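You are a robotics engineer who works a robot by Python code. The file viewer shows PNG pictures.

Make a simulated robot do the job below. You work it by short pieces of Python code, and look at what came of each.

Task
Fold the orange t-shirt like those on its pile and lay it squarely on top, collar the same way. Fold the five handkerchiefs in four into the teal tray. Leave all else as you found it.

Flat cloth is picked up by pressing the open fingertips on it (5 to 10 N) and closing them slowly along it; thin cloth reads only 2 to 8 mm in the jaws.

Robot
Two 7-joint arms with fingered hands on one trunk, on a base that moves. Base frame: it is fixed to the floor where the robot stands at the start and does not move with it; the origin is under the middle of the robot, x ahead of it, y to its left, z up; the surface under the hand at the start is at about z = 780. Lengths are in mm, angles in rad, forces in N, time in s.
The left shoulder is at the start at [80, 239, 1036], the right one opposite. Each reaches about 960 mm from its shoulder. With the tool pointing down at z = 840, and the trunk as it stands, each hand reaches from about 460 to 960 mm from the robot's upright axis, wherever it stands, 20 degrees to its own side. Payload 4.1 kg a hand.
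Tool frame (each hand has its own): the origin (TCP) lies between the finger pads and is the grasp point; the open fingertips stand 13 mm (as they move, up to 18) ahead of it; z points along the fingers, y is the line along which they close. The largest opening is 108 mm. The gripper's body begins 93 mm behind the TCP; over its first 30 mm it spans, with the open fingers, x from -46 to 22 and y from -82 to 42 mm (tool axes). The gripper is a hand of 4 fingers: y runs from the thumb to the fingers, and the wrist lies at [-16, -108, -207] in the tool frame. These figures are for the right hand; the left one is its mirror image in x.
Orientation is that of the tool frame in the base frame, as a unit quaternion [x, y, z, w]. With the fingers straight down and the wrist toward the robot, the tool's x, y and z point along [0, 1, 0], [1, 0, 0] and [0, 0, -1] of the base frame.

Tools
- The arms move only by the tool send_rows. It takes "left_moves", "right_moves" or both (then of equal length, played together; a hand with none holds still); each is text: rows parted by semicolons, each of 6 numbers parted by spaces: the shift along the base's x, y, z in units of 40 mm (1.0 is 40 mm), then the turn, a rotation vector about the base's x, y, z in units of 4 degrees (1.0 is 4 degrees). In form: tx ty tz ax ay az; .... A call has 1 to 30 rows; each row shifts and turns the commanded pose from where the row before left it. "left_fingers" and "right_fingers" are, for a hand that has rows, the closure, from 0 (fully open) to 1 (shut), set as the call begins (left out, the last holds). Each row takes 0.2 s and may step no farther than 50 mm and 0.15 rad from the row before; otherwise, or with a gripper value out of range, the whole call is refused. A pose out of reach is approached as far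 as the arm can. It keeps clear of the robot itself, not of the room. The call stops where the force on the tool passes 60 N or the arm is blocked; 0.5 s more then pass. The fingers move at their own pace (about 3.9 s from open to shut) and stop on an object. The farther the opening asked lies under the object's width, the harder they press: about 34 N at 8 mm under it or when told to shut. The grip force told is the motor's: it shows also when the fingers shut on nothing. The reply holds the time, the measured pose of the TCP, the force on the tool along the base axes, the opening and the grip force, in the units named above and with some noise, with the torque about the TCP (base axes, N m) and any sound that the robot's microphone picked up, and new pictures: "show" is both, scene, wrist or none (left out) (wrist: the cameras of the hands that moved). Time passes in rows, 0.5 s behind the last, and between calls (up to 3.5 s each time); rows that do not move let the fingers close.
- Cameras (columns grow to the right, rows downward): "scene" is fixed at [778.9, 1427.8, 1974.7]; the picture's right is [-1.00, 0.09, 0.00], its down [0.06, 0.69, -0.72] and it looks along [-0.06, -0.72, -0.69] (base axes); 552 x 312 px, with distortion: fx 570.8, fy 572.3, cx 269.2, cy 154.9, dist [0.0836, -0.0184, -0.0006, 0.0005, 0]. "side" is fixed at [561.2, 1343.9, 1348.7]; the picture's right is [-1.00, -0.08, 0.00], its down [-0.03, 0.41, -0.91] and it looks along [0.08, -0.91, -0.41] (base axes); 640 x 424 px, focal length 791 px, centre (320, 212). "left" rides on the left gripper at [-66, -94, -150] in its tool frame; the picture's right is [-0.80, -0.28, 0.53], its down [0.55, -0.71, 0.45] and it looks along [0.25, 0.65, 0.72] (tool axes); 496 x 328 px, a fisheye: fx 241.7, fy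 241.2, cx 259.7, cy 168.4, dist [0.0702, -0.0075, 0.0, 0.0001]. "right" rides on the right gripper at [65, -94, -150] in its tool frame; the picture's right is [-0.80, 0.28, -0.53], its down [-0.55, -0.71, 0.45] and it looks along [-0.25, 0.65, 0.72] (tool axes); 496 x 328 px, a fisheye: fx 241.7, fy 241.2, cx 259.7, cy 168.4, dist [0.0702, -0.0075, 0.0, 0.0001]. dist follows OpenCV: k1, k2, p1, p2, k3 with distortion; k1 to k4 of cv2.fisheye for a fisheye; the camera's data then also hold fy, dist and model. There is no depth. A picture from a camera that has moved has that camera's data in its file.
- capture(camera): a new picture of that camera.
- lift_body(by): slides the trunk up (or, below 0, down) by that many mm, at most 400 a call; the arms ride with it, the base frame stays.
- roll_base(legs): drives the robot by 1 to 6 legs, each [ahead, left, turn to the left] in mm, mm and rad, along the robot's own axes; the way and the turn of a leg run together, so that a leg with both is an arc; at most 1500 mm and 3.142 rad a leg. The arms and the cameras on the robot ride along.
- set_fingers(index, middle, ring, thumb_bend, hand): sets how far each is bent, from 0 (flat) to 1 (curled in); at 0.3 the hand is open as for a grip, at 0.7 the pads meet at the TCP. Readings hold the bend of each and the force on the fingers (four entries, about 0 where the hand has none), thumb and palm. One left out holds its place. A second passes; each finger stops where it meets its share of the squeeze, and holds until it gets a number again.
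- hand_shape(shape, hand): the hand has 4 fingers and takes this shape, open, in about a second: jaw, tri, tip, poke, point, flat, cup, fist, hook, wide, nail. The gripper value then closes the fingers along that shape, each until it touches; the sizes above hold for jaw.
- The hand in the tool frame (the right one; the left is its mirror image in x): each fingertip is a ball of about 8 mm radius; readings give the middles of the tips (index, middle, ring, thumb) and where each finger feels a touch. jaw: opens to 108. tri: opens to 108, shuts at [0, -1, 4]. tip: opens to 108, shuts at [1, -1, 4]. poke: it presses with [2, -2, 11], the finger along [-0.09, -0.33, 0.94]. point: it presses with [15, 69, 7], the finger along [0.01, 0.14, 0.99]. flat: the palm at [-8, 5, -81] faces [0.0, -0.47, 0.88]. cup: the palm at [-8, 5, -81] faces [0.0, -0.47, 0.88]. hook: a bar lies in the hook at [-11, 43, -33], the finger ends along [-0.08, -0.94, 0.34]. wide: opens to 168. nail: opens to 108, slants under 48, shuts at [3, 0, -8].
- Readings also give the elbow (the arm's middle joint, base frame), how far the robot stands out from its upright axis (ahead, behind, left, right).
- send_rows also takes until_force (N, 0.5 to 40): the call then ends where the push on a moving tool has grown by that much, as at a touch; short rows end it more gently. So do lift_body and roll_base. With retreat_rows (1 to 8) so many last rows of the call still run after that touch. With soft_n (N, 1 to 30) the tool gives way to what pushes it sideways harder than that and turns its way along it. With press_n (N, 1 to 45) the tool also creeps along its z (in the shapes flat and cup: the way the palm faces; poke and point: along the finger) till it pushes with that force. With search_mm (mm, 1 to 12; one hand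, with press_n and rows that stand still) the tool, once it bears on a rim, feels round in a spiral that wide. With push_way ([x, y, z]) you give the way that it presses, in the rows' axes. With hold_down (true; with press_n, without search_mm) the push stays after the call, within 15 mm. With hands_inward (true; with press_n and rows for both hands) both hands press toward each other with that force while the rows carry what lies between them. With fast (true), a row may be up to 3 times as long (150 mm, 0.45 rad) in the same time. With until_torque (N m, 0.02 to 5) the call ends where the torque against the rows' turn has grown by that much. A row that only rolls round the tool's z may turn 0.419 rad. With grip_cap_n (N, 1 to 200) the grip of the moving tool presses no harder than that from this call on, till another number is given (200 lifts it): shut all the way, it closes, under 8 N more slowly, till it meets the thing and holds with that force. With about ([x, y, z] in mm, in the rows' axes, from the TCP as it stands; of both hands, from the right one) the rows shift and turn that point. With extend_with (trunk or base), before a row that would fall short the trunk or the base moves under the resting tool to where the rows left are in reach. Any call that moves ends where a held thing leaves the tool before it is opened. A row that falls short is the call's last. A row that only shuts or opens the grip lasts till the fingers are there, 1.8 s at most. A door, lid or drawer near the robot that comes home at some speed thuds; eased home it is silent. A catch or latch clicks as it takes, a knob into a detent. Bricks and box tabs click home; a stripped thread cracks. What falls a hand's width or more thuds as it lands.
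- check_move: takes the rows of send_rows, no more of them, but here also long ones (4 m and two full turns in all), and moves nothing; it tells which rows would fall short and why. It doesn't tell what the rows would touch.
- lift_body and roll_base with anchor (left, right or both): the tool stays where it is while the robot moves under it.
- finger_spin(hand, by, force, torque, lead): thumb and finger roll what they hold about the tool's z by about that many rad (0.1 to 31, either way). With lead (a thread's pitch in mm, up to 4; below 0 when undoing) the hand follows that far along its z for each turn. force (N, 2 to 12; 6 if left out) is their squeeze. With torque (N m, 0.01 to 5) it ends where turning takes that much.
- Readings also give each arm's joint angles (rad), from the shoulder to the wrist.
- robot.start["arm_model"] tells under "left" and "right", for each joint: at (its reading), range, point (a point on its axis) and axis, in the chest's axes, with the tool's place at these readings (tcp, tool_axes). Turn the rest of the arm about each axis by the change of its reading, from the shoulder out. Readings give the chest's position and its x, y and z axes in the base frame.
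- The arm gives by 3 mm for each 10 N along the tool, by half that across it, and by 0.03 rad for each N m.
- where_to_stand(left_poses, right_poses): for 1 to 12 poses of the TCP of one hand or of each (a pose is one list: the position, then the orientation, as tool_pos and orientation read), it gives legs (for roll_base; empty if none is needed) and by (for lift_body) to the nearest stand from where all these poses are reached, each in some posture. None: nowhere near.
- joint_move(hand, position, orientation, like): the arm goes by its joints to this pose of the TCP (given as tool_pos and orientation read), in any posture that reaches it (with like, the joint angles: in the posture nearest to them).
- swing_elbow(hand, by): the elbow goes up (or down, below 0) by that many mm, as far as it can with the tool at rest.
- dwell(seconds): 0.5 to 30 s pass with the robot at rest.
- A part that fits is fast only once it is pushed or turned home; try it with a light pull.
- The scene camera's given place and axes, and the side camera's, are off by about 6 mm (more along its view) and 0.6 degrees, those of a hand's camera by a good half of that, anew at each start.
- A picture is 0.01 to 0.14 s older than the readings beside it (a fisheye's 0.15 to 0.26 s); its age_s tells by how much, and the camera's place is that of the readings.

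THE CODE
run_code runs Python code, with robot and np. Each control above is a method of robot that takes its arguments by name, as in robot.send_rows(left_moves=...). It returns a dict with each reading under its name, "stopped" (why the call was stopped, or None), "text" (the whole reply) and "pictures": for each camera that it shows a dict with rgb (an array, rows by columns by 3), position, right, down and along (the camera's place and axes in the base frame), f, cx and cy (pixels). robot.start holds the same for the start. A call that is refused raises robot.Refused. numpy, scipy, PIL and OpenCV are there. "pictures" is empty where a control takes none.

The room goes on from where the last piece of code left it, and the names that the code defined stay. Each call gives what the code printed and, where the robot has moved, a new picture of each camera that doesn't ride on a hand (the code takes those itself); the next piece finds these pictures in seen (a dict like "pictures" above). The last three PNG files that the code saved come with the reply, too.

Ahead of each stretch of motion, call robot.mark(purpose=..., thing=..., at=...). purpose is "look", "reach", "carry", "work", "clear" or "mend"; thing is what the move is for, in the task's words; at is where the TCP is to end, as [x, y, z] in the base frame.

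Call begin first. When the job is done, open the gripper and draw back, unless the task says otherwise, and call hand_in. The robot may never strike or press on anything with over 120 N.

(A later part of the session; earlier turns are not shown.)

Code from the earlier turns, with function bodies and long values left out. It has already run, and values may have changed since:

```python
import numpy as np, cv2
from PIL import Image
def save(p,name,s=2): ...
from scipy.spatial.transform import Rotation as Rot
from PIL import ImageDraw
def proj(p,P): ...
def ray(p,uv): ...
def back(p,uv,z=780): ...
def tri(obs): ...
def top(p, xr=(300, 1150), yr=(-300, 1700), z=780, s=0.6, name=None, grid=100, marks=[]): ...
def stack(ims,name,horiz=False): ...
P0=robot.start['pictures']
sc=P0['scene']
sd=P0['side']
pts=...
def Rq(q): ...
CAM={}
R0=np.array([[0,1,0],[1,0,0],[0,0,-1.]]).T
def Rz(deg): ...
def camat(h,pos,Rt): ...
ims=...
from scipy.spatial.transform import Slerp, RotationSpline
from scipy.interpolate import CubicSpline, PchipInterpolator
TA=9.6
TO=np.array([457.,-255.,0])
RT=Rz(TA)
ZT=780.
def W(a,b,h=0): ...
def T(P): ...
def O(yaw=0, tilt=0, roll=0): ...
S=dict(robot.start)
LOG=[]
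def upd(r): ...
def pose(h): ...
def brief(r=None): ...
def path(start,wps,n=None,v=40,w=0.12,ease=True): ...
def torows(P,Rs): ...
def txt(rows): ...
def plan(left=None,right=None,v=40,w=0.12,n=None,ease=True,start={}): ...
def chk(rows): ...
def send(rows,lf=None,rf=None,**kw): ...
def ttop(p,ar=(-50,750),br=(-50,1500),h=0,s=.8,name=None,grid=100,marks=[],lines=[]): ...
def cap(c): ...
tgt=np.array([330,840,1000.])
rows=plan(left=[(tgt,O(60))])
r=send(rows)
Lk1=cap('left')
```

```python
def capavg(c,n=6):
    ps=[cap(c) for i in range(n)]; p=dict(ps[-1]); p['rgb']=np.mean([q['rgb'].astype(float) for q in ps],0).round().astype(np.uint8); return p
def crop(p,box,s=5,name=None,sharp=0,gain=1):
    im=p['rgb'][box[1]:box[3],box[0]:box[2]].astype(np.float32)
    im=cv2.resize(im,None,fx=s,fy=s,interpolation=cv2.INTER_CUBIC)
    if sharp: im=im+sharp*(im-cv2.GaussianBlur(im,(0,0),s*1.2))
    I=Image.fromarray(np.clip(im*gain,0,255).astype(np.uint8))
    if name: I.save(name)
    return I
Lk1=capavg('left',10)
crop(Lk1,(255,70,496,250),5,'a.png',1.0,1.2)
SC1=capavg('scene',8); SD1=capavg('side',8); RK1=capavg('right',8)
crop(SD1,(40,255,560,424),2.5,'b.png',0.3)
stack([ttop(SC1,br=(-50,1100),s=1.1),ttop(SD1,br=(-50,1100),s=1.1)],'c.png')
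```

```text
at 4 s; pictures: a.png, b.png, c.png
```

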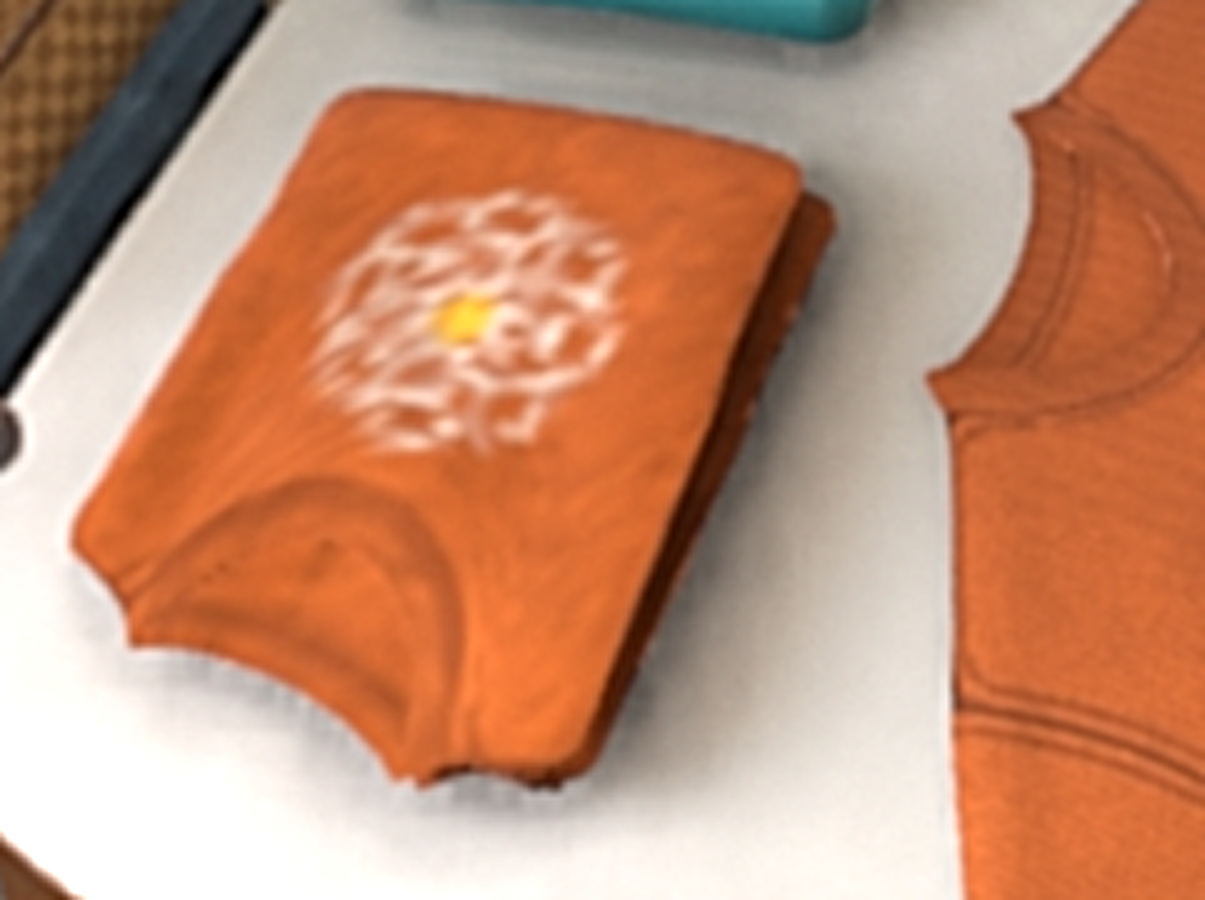

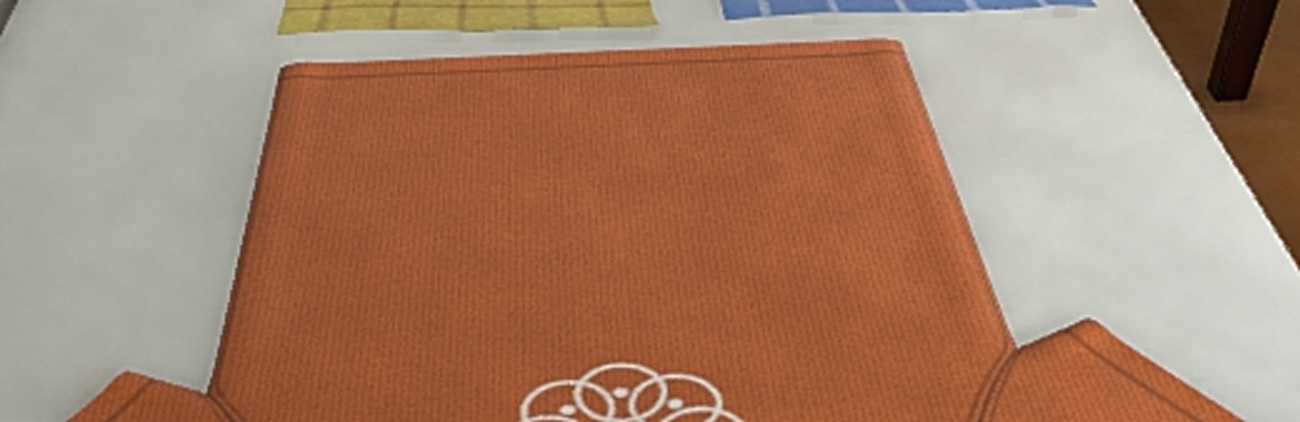

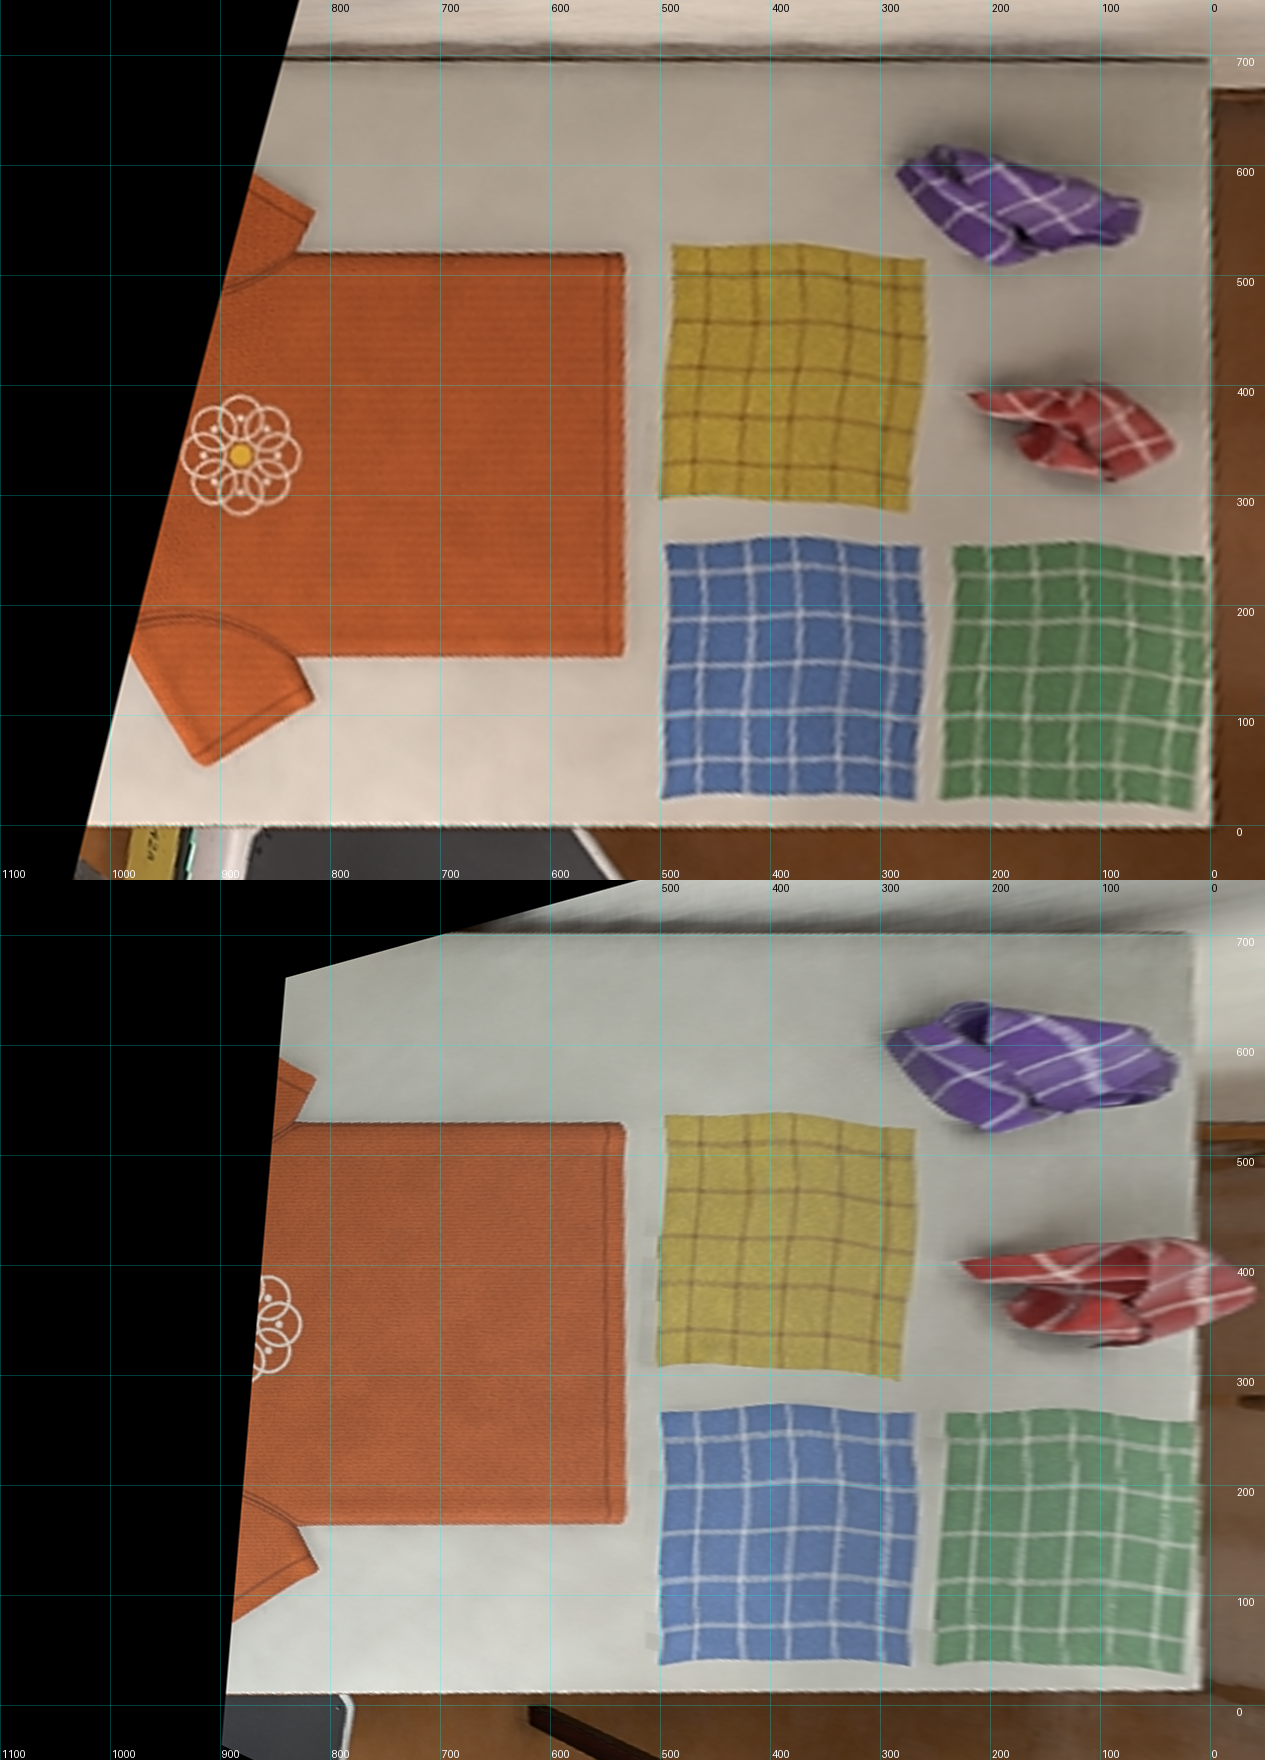

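```python
from scipy.optimize import least_squares
AM=robot.start['arm_model']
def fk(h,q,allp=False):
    m=AM[h]; Rm=np.eye(3); t=np.zeros(3); pts=[]
    for i in range(7):
        p=np.array(m['point'][i]); ax=np.array(m['axis'][i]); ax=ax/np.linalg.norm(ax)
        pts.append(Rm@p+t)
        Ri=Rot.from_rotvec(ax*(q[i]-m['at'][i])).as_matrix()
        t=Rm@(p-Ri@p)+t; Rm=Rm@Ri
    out=(Rm@np.array(m['tcp'])+t, Rm@np.array(m['tool_axes']).T)
    return out+(np.array(pts),) if allp else out
def ik(h,pos,Rm,base,q0=None,cz=1033):
    # base=(a,b,yaw) in table frame
    c=W(base[0],base[1]); c[2]=cz; Rb=Rz(TA+base[2])
    pl=Rb.T@(np.array(pos)-c); Rl=Rb.T@Rm
    lo,hi=np.array(AM[h]['range']).T; q0=np.clip(np.array(q0 if q0 is not None else S[h+'_joint angles']),lo+.06,hi-.06)
    def f(q):
        p,R_=fk(h,q); return np.r_[p-pl,200*Rot.from_matrix(R_@Rl.T).as_rotvec(),0.5*(q-q0)]
    s=least_squares(f,q0,bounds=(lo+.05,hi-.05),max_nfev=60)
    return np.linalg.norm(s.fun[:6]),s.x
for ba in(-400,-360,-330):
    for nm,h,a,b,yaw in[('nsl','left',95,890,0),('nsl','left',95,890,-30),('nhem','right',195,560,0),('fsl','left',595,890,0),('fsl','left',595,890,20),('fhem','right',495,560,0),('nsl2','left',400,890,0),('fsl2','left',280,890,0)]:
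        e,q=ik(h,W(a,b,15),O(yaw),(ba,730,0)); print(ba,nm,yaw,round(e,1),q.round(2))
```

```text
-400 nsl 0 16.3 [ 0.62  0.69 -0.7   2.46  0.5  -1.96  1.19]
-400 nsl -30 4.4 [ 0.44  0.41 -0.31  2.46  0.62 -1.96  0.4 ]
-400 nhem 0 0.0 [ 1.23  1.07 -1.13  1.97 -2.19  1.32 -1.92]
-400 fsl 0 54.8 [ 1.51  0.28 -1.74  0.37  1.56 -0.6   0.6 ]
-400 fsl 20 57.7 [ 1.54  0.24 -1.98  0.37  1.56 -0.68  1.08]
-400 fhem 0 0.0 [ 1.4   0.45 -0.96  0.38 -2.01  0.94 -2.92]
-400 nsl2 0 0.0 [ 1.1   0.63 -0.91  1.44  0.72 -1.32  0.93]
-400 fsl2 0 0.0 [ 0.81  0.6  -0.65  1.92  0.52 -1.67  0.95]
-360 nsl 0 49.9 [ 0.65  0.72 -0.73  2.46  0.62 -1.96  1.25]
-360 nsl -30 36.6 [ 0.44  0.47 -0.32  2.46  0.75 -1.96  0.47]
-360 nhem 0 0.0 [ 1.22  1.1  -1.13  2.1  -2.21  1.37 -1.84]
-360 fsl 0 25.1 [ 1.52  0.29 -1.65  0.37  1.57 -0.72  0.53]
-360 fsl 20 28.3 [ 1.55  0.24 -1.9   0.37  1.56 -0.79  1.01]
-360 fhem 0 0.0 [ 1.35  0.61 -1.05  0.78 -2.04  1.02 -2.67]
-360 nsl2 0 0.1 [ 0.99  0.64 -0.81  1.62  0.64 -1.44  0.95]
-360 fsl2 0 0.0 [ 0.75  0.61 -0.64  2.05  0.49 -1.75  0.98]
-330 nsl 0 73.9 [ 0.71  0.76 -0.77  2.46  0.77 -1.96  1.34]
-330 nsl -30 59.7 [ 0.45  0.51 -0.32  2.46  0.87 -1.96  0.53]
-330 nhem 0 0.0 [ 1.21  1.12 -1.12  2.2  -2.22  1.42 -1.77]
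-330 fsl 0 3.6 [ 1.52  0.29 -1.57  0.37  1.54 -0.81  0.49]
-330 fsl 20 7.0 [ 1.55  0.24 -1.84  0.37  1.55 -0.88  0.97]
-330 fhem 0 0.0 [ 1.33  0.7  -1.09  0.98 -2.06  1.05 -2.54]
-330 nsl2 0 0.1 [ 0.93  0.65 -0.77  1.74  0.61 -1.51  0.97]
-330 fsl2 0 0.1 [ 0.8   0.77 -0.79  2.18  0.58 -1.7   1.18]
at 4 s; pictures: none, as the robot has not moved
```

```python
def gridcrop(p,box,s=5,name=None,sharp=0,gain=1,step=10):
    I=crop(p,box,s,None,sharp,gain); D=ImageDraw.Draw(I,'RGBA')
    for u in range(int(np.ceil(box[0]/step)*step),box[2],step):
        x=(u-box[0]+.5)*s; D.line([(x,0),(x,6)],fill=(255,255,0,255)); 
        if u%(2*step)==0: D.text((x+1,6),str(u),fill=(255,255,0,255))
    for v in range(int(np.ceil(box[1]/step)*step),box[3],step):
        y=(v-box[1]+.5)*s; D.line([(0,y),(6,y)],fill=(255,255,0,255))
        if v%(2*step)==0: D.text((7,y-5),str(v),fill=(255,255,0,255))
    if name: I.save(name)
    return I
stack([ttop(P0['left'],ar=(0,700),br=(0,1400),s=.9),ttop(RK1,ar=(0,700),br=(0,1400),s=.9)],'a.png')
crop(SC1,(110,0,430,312),4,'b.png',.3)
crop(SD1,(60,40,560,424),2.6,'c.png',.3)
```

```text
at 4 s; pictures: a.png, b.png, c.png
```

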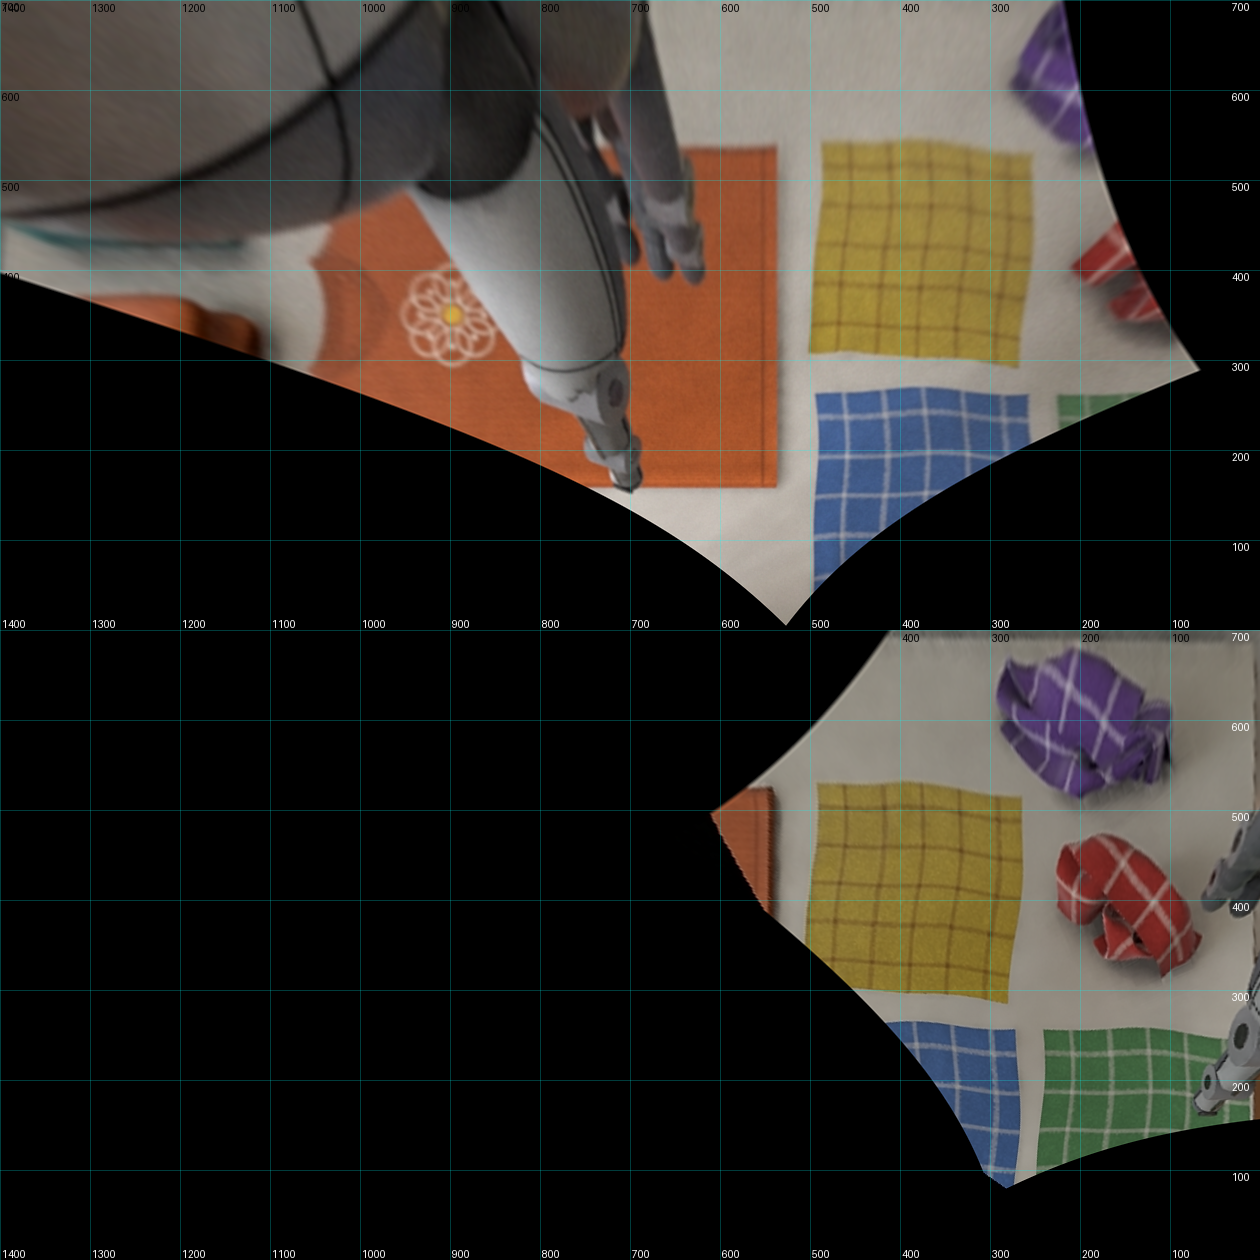

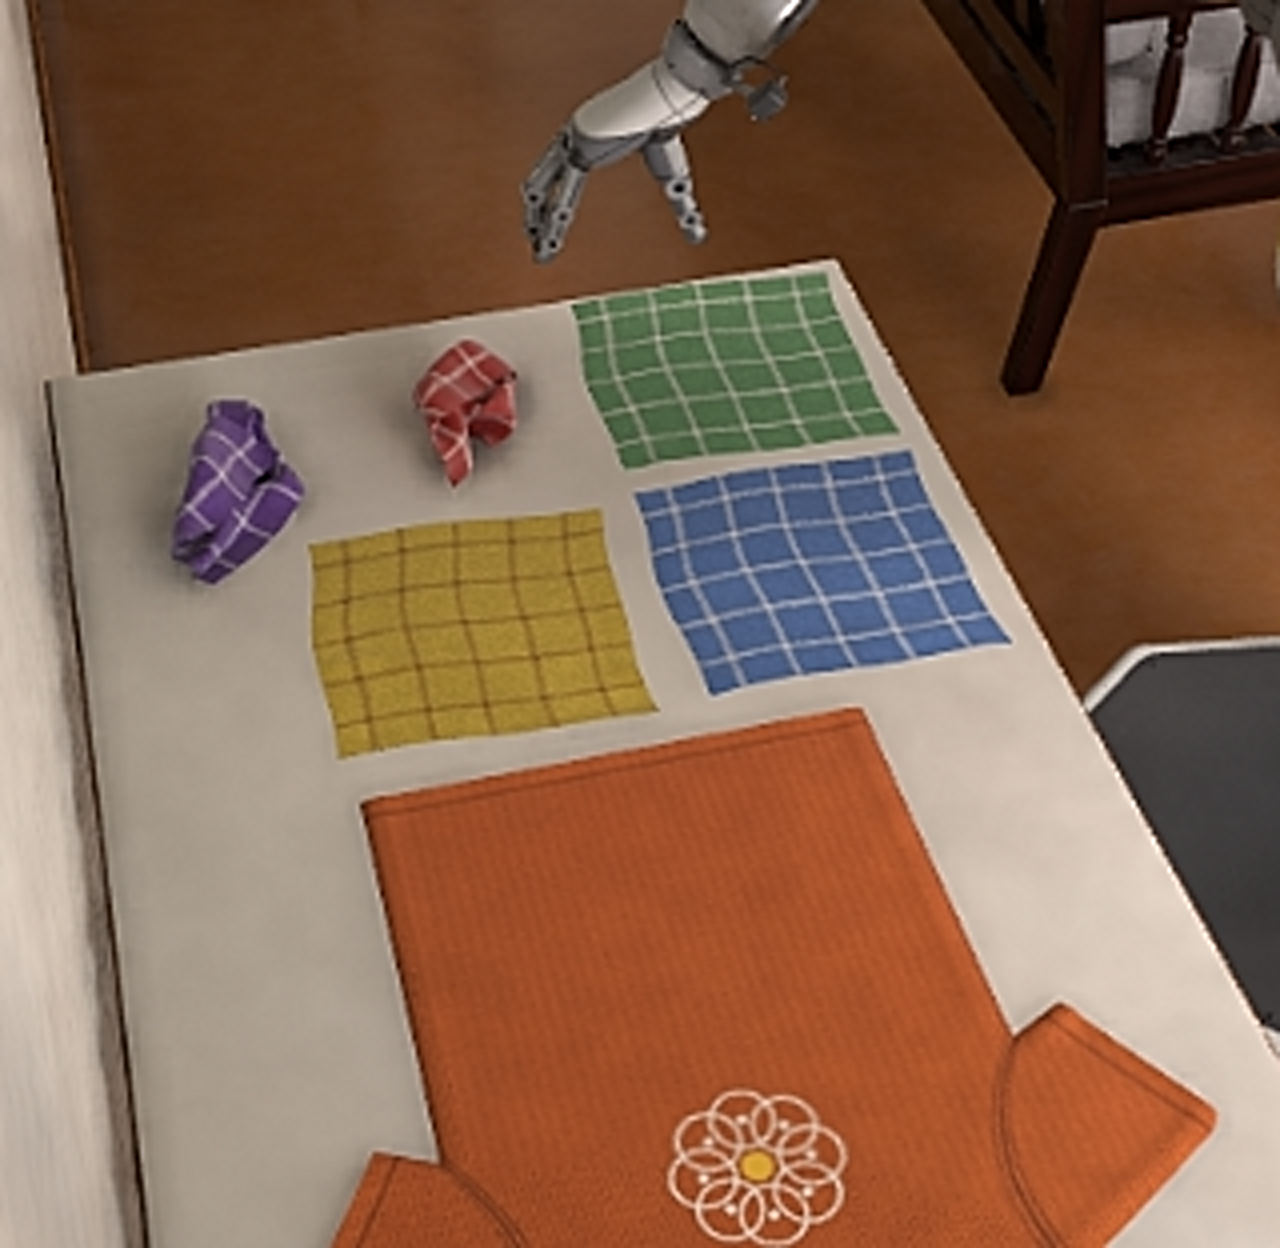

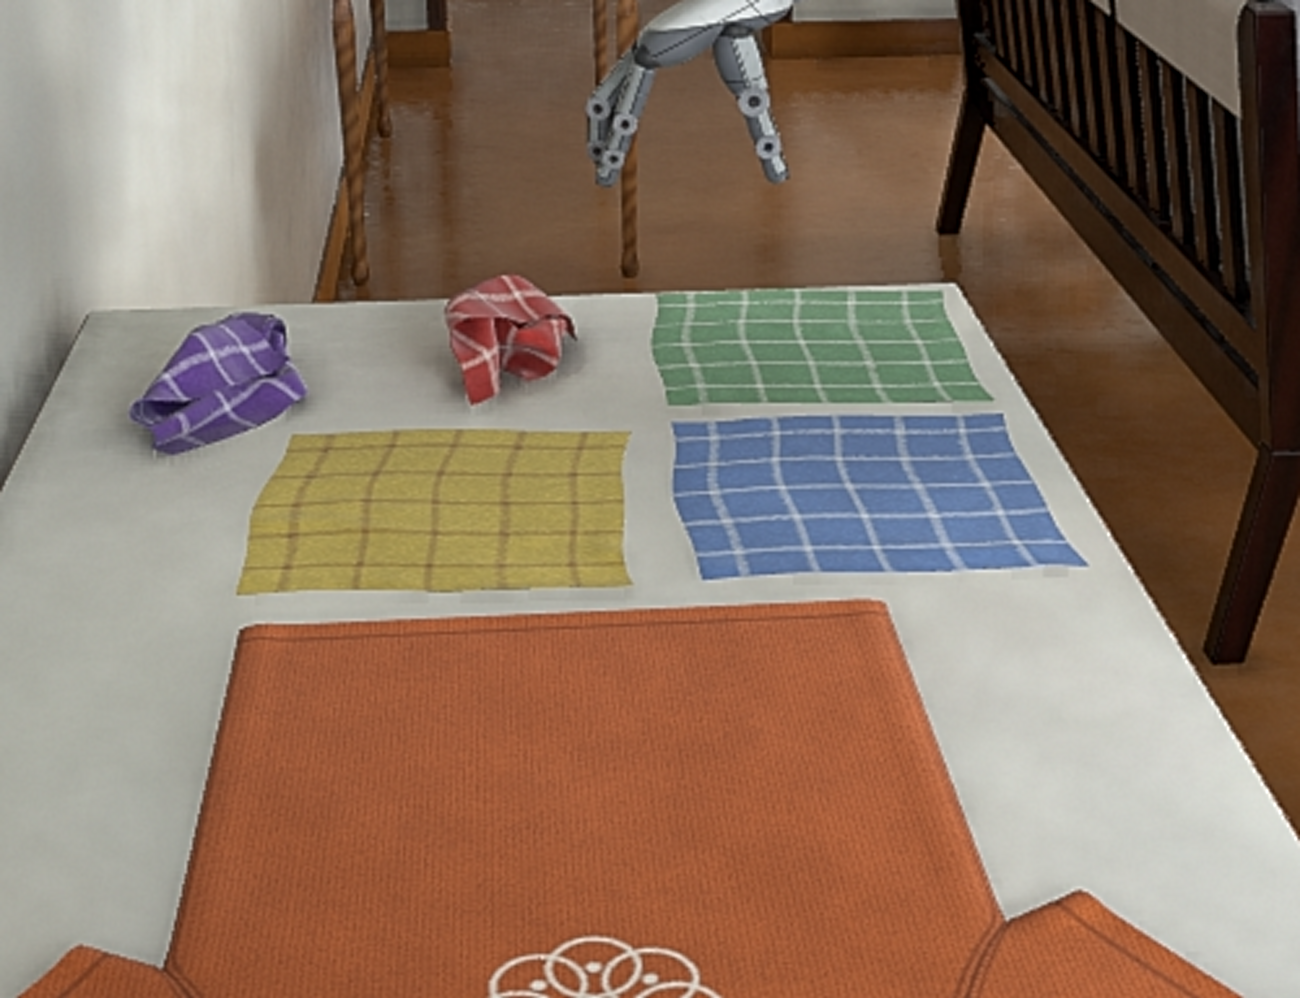

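```python
def cuv(box,s,X,Y): return np.array([box[0]+(X+.5)/s-.5,box[1]+(Y+.5)/s-.5])
OBS=[]
for n,(X,Y) in dict(tNR=(836,260),tFR=(50,381),gFR=(570,305),gNR=(828,273),gNL=(901,434),gFL=(623,469),bFR=(634,493),bNR=(912,451),bNL=(1012,643),bFL=(712,695),yFR=(308,546),yNR=(601,509),yNL=(659,710),yFL=(338,758),sHF=(361,802),sHN=(864,707),sP=(758,1165),sAN=(1013,1038),sIN=(1063,1002),sON=(1218,1117),sAF=(440,1162),sIF=(376,1153),Fth=(695,233),Fix=(541,254)).items(): OBS.append(('scene',SC1,n,cuv((110,0),4,X,Y)))
for n,(X,Y) in dict(tNR=(957,284),tFR=(90,312),gFR=(656,293),gNR=(942,290),gNL=(994,401),gFL=(668,405),bFR=(672,422),bNR=(1002,414),bNL=(1089,566),bFL=(701,579),yFR=(290,435),yNR=(630,432),yNL=(634,584),yFL=(236,595),sHF=(241,626),sHN=(885,600),sAN=(1006,921),sIN=(1083,890),sAF=(163,967),sIF=(79,945),Fth=(777,174),Fix=(605,178)).items(): OBS.append(('side',SD1,n,cuv((60,40),2.6,X,Y)))
for n,(X,Y) in dict(sHN=(777,487),sHF=(777,146),yFL=(822,143),yFR=(1033,154),yNR=(1018,368),yNL=(809,352),bFL=(815,394),bFR=(1028,394),gFL=(1057,395),sP=(453,315),sCF=(309,259)).items(): OBS.append(('left',P0['left'],n,proj(P0['left'],W(700-Y/.9,1400-X/.9))))
for n,(X,Y) in dict(sHF=(772,788),yFL=(817,783),yFR=(1022,797),yNR=(1008,1004),bFR=(1016,1029),gFL=(1044,1029)).items(): OBS.append(('right',RK1,n,proj(RK1,W(700-(Y-630)/.9,1400-X/.9))))
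for n,(X,Y) in dict(sCF=(619,371),sCN=(620,501),sON=(760,757)).items(): OBS.append(('left',Lk1,n,proj(Lk1,W(750-Y/1.1,1600-X/1.1))))
pr,Rr=pose('right'); ft=np.array(S['right_fingertips']); FIX={'Fth':pr+Rr@ft[3],'Fix':pr+Rr@ft[0]}
CN=['scene','side','left','right']
def corr(p,c):
    A=np.array([p['right'],p['down'],p['along']]).T; q=dict(p)
    q['position']=p['position']+A@c[:3]; B=A@Rot.from_rotvec(np.radians(c[3:])).as_matrix(); q['right'],q['down'],q['along']=B.T; return q
def BA(OBS,FIX):
    names=sorted({o[2] for o in OBS}); X0=np.array([FIX[n] if n in FIX else next(back(o[1],o[3],782) for o in OBS if o[2]==n) for n in names])
    def f(x):
        C=x[:24].reshape(4,6); zt=x[24]; X=x[25:].reshape(-1,3); r=[]
        for c,p,n,uv in OBS: r+=list((proj(corr(p,C[CN.index(c)]),X[names.index(n)])-uv)/.6)
        for i in range(4):
            k=1 if i<2 else .55; r+=list(C[i,:3]/(np.array([4,4,7])*k))+list(C[i,3:]/(.4*k))
        for n,P in zip(names,X):
            if n in FIX: r+=list((P-FIX[n])/1.5)
            elif n[0]!='P': r.append((P[2]-zt-{'t':0,'s':3}.get(n[0],1))/1.0)
        r.append((zt-780)/5); return np.array(r)
    s=least_squares(f,np.r_[np.zeros(24),780,X0.ravel()],loss='soft_l1',f_scale=2)
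    print('rms',np.sqrt(np.mean(s.fun[:2*len(OBS)]**2))*.6,'zt',s.x[24]); print(s.x[:24].reshape(4,6).round(2))
    return dict(zip(CN,s.x[:24].reshape(4,6))),dict(zip(names,s.x[25:].reshape(-1,3)))
CC,PT=BA(OBS,FIX)
for n,P in PT.items(): print(n,T(P).round(1))
```

```text
rms 0.259592323939789 zt 782.3601317991684
[[-2.7  -0.69  9.93 -0.09 -0.07  0.07]
 [ 2.78  1.38  3.01  0.18  0.11  0.21]
 [ 1.49  1.42  7.83 -0.04 -0.05 -0.03]
 [ 0.81 -3.31  1.07  0.18  0.04 -0.05]]
Fix [295.  118.5 132. ]
Fth [170.7 123.4 133.5]
bFL [261.1 498.4   2.8]
bFR [259.8 270.9   3.7]
bNL [ 32.4 504.1   3.3]
bNR [ 31.1 277.1   3.4]
gFL [259.8 239.9   3.5]
gFR [250.7  13.8   3.5]
gNL [ 31.7 254.3   3.4]
gNR [21.4 27.1  3.5]
sAF [524.6 832.6   5.2]
sAN [160.2 834.3   5.3]
sCF [ 402.5 1039.7    4.9]
sCN [ 287.2 1039.     5.4]
sHF [522.6 538.7   6. ]
sHN [160.1 539.4   5.5]
sIF [562.3 815.7   5.8]
sIN [120.5 815.8   5.5]
sON [ 62.4 916.1   5.1]
sP [341.8 882.8   5.9]
tFR [694.9   9.8   2.3]
tNR [6.2 9.7 2.3]
yFL [531.  491.6   2.7]
yFR [518.4 265.3   2.7]
yNL [302.5 505.5   4.8]
yNR [288.5 280.4   2.4]
at 4 s; pictures: none, as the robot has not moved
```

```python
ZT=782.
def cc(c,p): return corr(p,CC[c])
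def cap(c,n=1):
    ps=[robot.capture(camera=c)['pictures'][c] for i in range(n)]; p=dict(ps[-1])
    if n>1: p['rgb']=np.mean([q['rgb'].astype(float) for q in ps],0).round().astype(np.uint8)
    return cc(c,p)
L1=cc('left',Lk1); L0=cc('left',P0['left'])
print('cam',T(L1['position']),T(L0['position']))
uvA=proj(P0['left'],W(700-326/.9,1400-197/.9,-2))  # pile corner in first picture
gridcrop(P0['left'],(60,270,140,328),10,'a.png',.5)
for h in (25,35,45):
    print(h,[T(back(L1,cuv((255,70),5,X,Y),ZT+h)).round()[:2].tolist() for X,Y in [(337,92),(800,160),(585,770),(72,537),(133,642),(415,786),(463,320)]])
print('low',[T(back(L1,cuv((255,70),5,X,Y),ZT+h)).round().tolist() for X,Y,h in [(836,212,12),(836,212,20)]])
for cz in(1033,1150,1250):
  for ba in(-430,-335):
    print(cz,ba,[round(ik(h,W(a,b,hh),O(0),(ba,770,0),cz=cz)[0],1) for h,a,b,hh in[('left',100,908,12),('right',190,570,12),('left',270,908,230),('left',420,908,12),('left',583,908,12),('right',495,570,12)]])
```

```text
cam [ 66.5340607  989.54554363 362.54963054] [ 98.50987574 574.86177921 279.44138249]
25 [[332.0, 1291.0], [341.0, 1100.0], [123.0, 1077.0], [114.0, 1281.0], [92.0, 1232.0], [97.0, 1118.0], [244.0, 1186.0]]
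35 [[324.0, 1283.0], [333.0, 1097.0], [122.0, 1074.0], [113.0, 1272.0], [91.0, 1224.0], [96.0, 1115.0], [239.0, 1180.0]]
45 [[316.0, 1274.0], [325.0, 1094.0], [120.0, 1072.0], [111.0, 1264.0], [90.0, 1217.0], [95.0, 1111.0], [233.0, 1174.0]]
low [[333.0, 1085.0, 12.0], [327.0, 1083.0, 20.0]]
1033 -430 [np.float64(0.0), np.float64(0.0), np.float64(0.0), np.float64(0.1), np.float64(70.0), np.float64(18.3)]
1033 -335 [np.float64(62.5), np.float64(0.0), np.float64(0.0), np.float64(0.0), np.float64(0.4), np.float64(0.0)]
1150 -430 [np.float64(0.0), np.float64(0.0), np.float64(0.0), np.float64(0.0), np.float64(86.7), np.float64(29.7)]
1150 -335 [np.float64(0.0), np.float64(0.0), np.float64(0.1), np.float64(0.1), np.float64(13.3), np.float64(0.0)]
1250 -430 [np.float64(0.0), np.float64(0.0), np.float64(0.0), np.float64(0.0), np.float64(113.2), np.float64(51.7)]
1250 -335 [np.float64(0.0), np.float64(0.0), np.float64(0.0), np.float64(0.0), np.float64(37.2), np.float64(0.0)]
at 4 s; pictures: a.png
```

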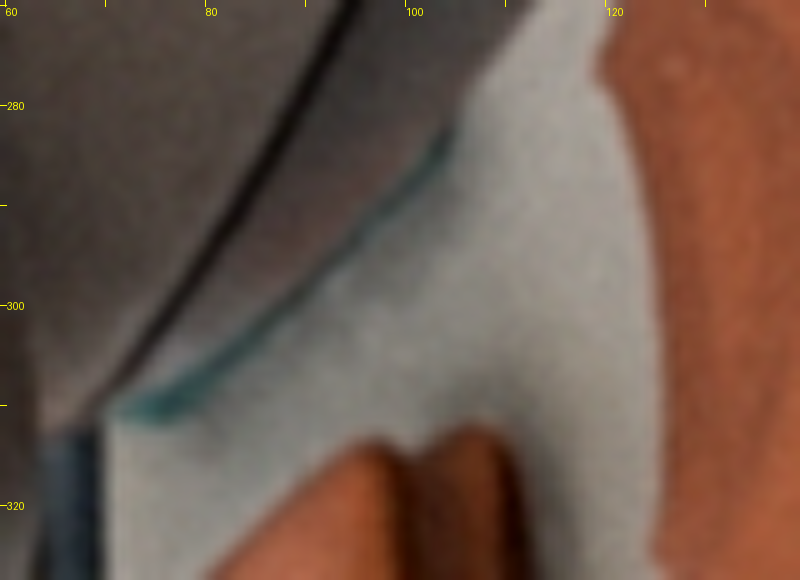

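```python
for u0,u1 in[((97.5,314.5),(797,165)),((108,313),(830,208))]:
    X,e=tri([(L0,u0),(L1,cuv((255,70),5,*u1))]); print(T(X).round(1),e)
def base():
    x,y,hd=S['robot x, y, heading']; t=T([x,y,ZT]); return t[0],t[1],np.degrees(hd)-TA
def leg_to(a,b,yaw=0):
    x,y,hd=S['robot x, y, heading']; d=W(a,b)[:2]-[x,y]; th=np.radians(TA+yaw)-hd
    d=np.array([[np.cos(hd),np.sin(hd)],[-np.sin(hd),np.cos(hd)]])@d
    if abs(th)>1e-4:
        M=np.array([[np.sin(th),-(1-np.cos(th))],[1-np.cos(th),np.sin(th)]])/th; d=np.linalg.solve(M,d)
    return [float(d[0]),float(d[1]),float(th)]
lg=leg_to(-425,755); print(base(),lg)
robot.mark(purpose='reach',thing='orange t-shirt, near side',at=W(195,570,60).tolist())
r=upd(robot.roll_base(legs=[lg],anchor='left')); brief(r); print(base()); print(r['text'])
```

```text
[ 327.9 1096.9   35.2] [1.792229315134261, 1.7922293151343591]
[ 330.6 1087.3   13.5] [1.72162700352837, 1.7216270035281516]
(np.float64(-404.85080206698), np.float64(328.1113196244881), np.float64(-9.82918311805233)) [-56.716477665018985, 424.1129099742201, 0.17155160819145562]
t 12.8 stopped None
  left T [  51.7 1106.2  218.6] yaw 60.9 z [-0.  0. -1.] F [-1.1, 1.1, -1.3] open 107.5 grip 0.2 ff [0.0, 0.0, 0.0, 0.0, 0.0, 0.1] elbow [-276. 1206.  560.]
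  right T [236.  667.4 132.9] yaw 0.8 z [-0. -0. -1.] F [1.3, 0.5, -1.8] open 108.0 grip 0.2 ff [0.0, 0.0, 0.0, 0.0, 0.0, 0.0] elbow [  0. 343. 312.]
(np.float64(-429.6905788859748), np.float64(752.6997385522569), np.float64(0.7705360918678998))
t: 12.8
left_tool_pos: [323.5, 844.3, 1000.6]
left_orientation: [0.169, 0.986, 0.002, -0.001]
left_wrist_force: [-1.1, 1.1, -1.3]
left_wrist_torque: [-0.27, -0.13, -0.05]
left_opening: 107.5
left_grasp_force: 0.2
left_shape: jaw
left_bend: [0.3, 0.3, 0.3, 0.3]
left_finger forces: [0.0, 0.0, 0.0, 0.0, 0.0, 0.1]
left_fingertips: [[-8.5, 60.9, 4.3], [10.3, 61.9, 3.7], [28.1, 62.6, 0.1], [7.2, -61.5, 2.2]]
left_joint angles: [-0.295, 2.541, 0.527, 2.368, 1.71, -1.306, 2.203]
left_elbow: [-16.0, 888.0, 1342.0]
right_tool_pos: [578.4, 442.4, 914.9]
right_orientation: [0.64, 0.768, -0.002, 0.0]
right_wrist_force: [1.3, 0.5, -1.8]
right_wrist_torque: [-0.12, -0.03, -0.04]
right_opening: 108.0
right_grasp_force: 0.2
right_shape: jaw
right_bend: [0.3, 0.3, 0.3, 0.3]
right_finger forces: [0.0, 0.0, 0.0, 0.0, 0.0, 0.0]
right_fingertips: [[8.9, 60.6, 3.4], [-10.3, 62.8, 4.5], [-28.2, 62.2, -0.3], [-7.2, -60.8, 1.6]]
right_joint angles: [1.48, 0.888, -1.072, 1.667, -2.03, 1.452, -2.065]
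right_elbow: [400.0, 83.0, 1094.0]
trunk travel left (down, up): [-540.0, 400.0]
robot x, y, heading: [-92.2, 415.5, 0.181]
stands out: [750.0, 290.0, 530.0, 490.0]
chest position: [-91.2, 418.8, 1033.5]
chest axes: [[0.9834, 0.1812, -0.0037], [-0.1812, 0.9834, -0.0002], [0.0036, 0.0009, 1.0]]
at 13 s; pictures: scene, side
```

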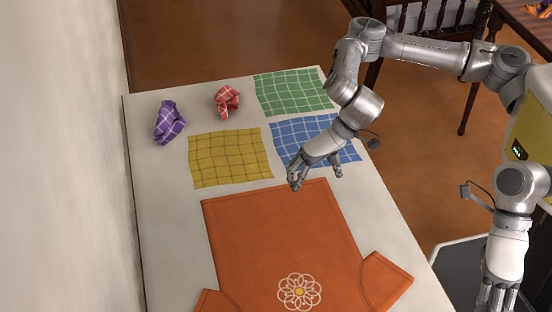

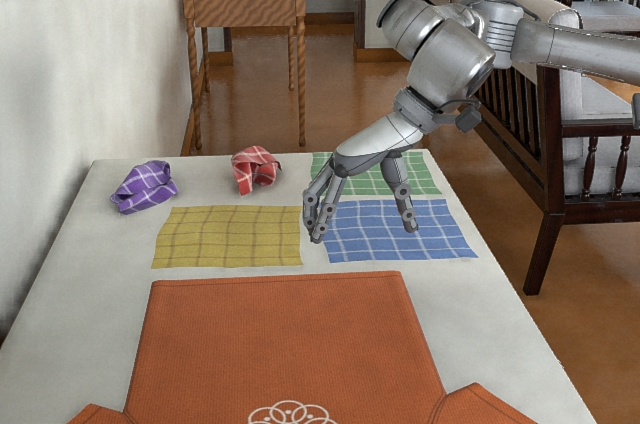

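```python
RK2=cap('right',4)
rows=plan(left=[(W(95,935,110),O(10)),(W(100,908,32),O(0))],right=[(W(195,568,32),O(0))],v=30,w=.11)
print(len(rows['left']),chk(rows))
robot.mark(purpose='reach',thing='orange t-shirt, near sleeve and hem corner',at=W(100,908,14).tolist())
r=send(rows,lf=.63,rf=.63); brief(r); print(S['left_fingertips'],S['right_fingertips'],S['left_joint angles'])
def tips(h):
    p,Rm=pose(h); return T(p+np.array(S[h+'_fingertips'])@Rm.T)
print(tips('left').round(),tips('right').round())
Lk=cap('left',3);Rk=cap('right',3)
stack([crop(Lk,(0,0,496,328),2),crop(Rk,(0,0,496,328),2)],'a.png')
stack([ttop(Lk,ar=(0,500),br=(500,1100),h=3,s=1.1,marks=tips('left')),ttop(Rk,ar=(0,500),br=(400,1000),h=3,s=1.1,marks=tips('right'))],'b.png',True)
save(RK2,'c.png')
```

```text
13 left hand would fall short: row 10, 11, 12, 13 (row 10: joint 1, 2 at its end (1 is at the shoulder); short by 15.0 mm and 0.052 rad; another posture of the arm reaches the last pose; with extend_with the robot looks for a place from which the rows are in reach)
left fingertips at the last pose, as now bent (base frame): [[465.0, 658.0, 811.0], [463.0, 677.0, 811.0], [460.0, 694.0, 815.0], [342.0, 653.0, 813.0]]
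right fingertips at the last pose, as now bent (base frame): [[612.0, 356.0, 811.0], [616.0, 337.0, 811.0], [619.0, 319.0, 815.0], [494.0, 320.0, 813.0]]
t 15.8 stopped None
  left T [ 93.1 937.2 112.8] yaw 10.8 z [-0. -0. -1.] F [0.8, 0.3, 1.2] open 39.0 grip 0.0 ff [0.1, 0.0, 0.0, 0.0, 0.0, 0.1] elbow [-143. 1232.  440.]
  right T [202.6 588.   54.3] yaw 0.4 z [-0.  0. -1.] F [1.3, 0.1, -0.5] open 39.8 grip 0.0 ff [0.1, 0.0, 0.0, 0.1, 0.1, 0.0] elbow [-49. 270. 278.]
[[-7.2, 27.1, 4.6], [9.8, 28.0, 3.8], [27.2, 27.2, 0.3], [2.2, -28.0, 2.8]] [[8.0, 28.9, 4.6], [-10.4, 27.3, 4.2], [-27.0, 27.9, 0.0], [-2.3, -27.9, 2.4]] [-1.154, 2.553, 1.216, 2.412, 1.063, -1.199, 1.932]
[[121. 935. 108.]
 [119. 952. 109.]
 [115. 969. 112.]
 [ 65. 934. 110.]] [[231. 596.  50.]
 [230. 578.  50.]
 [231. 561.  54.]
 [175. 586.  52.]]
at 16 s; pictures: scene, side, a.png, b.png, c.png
```

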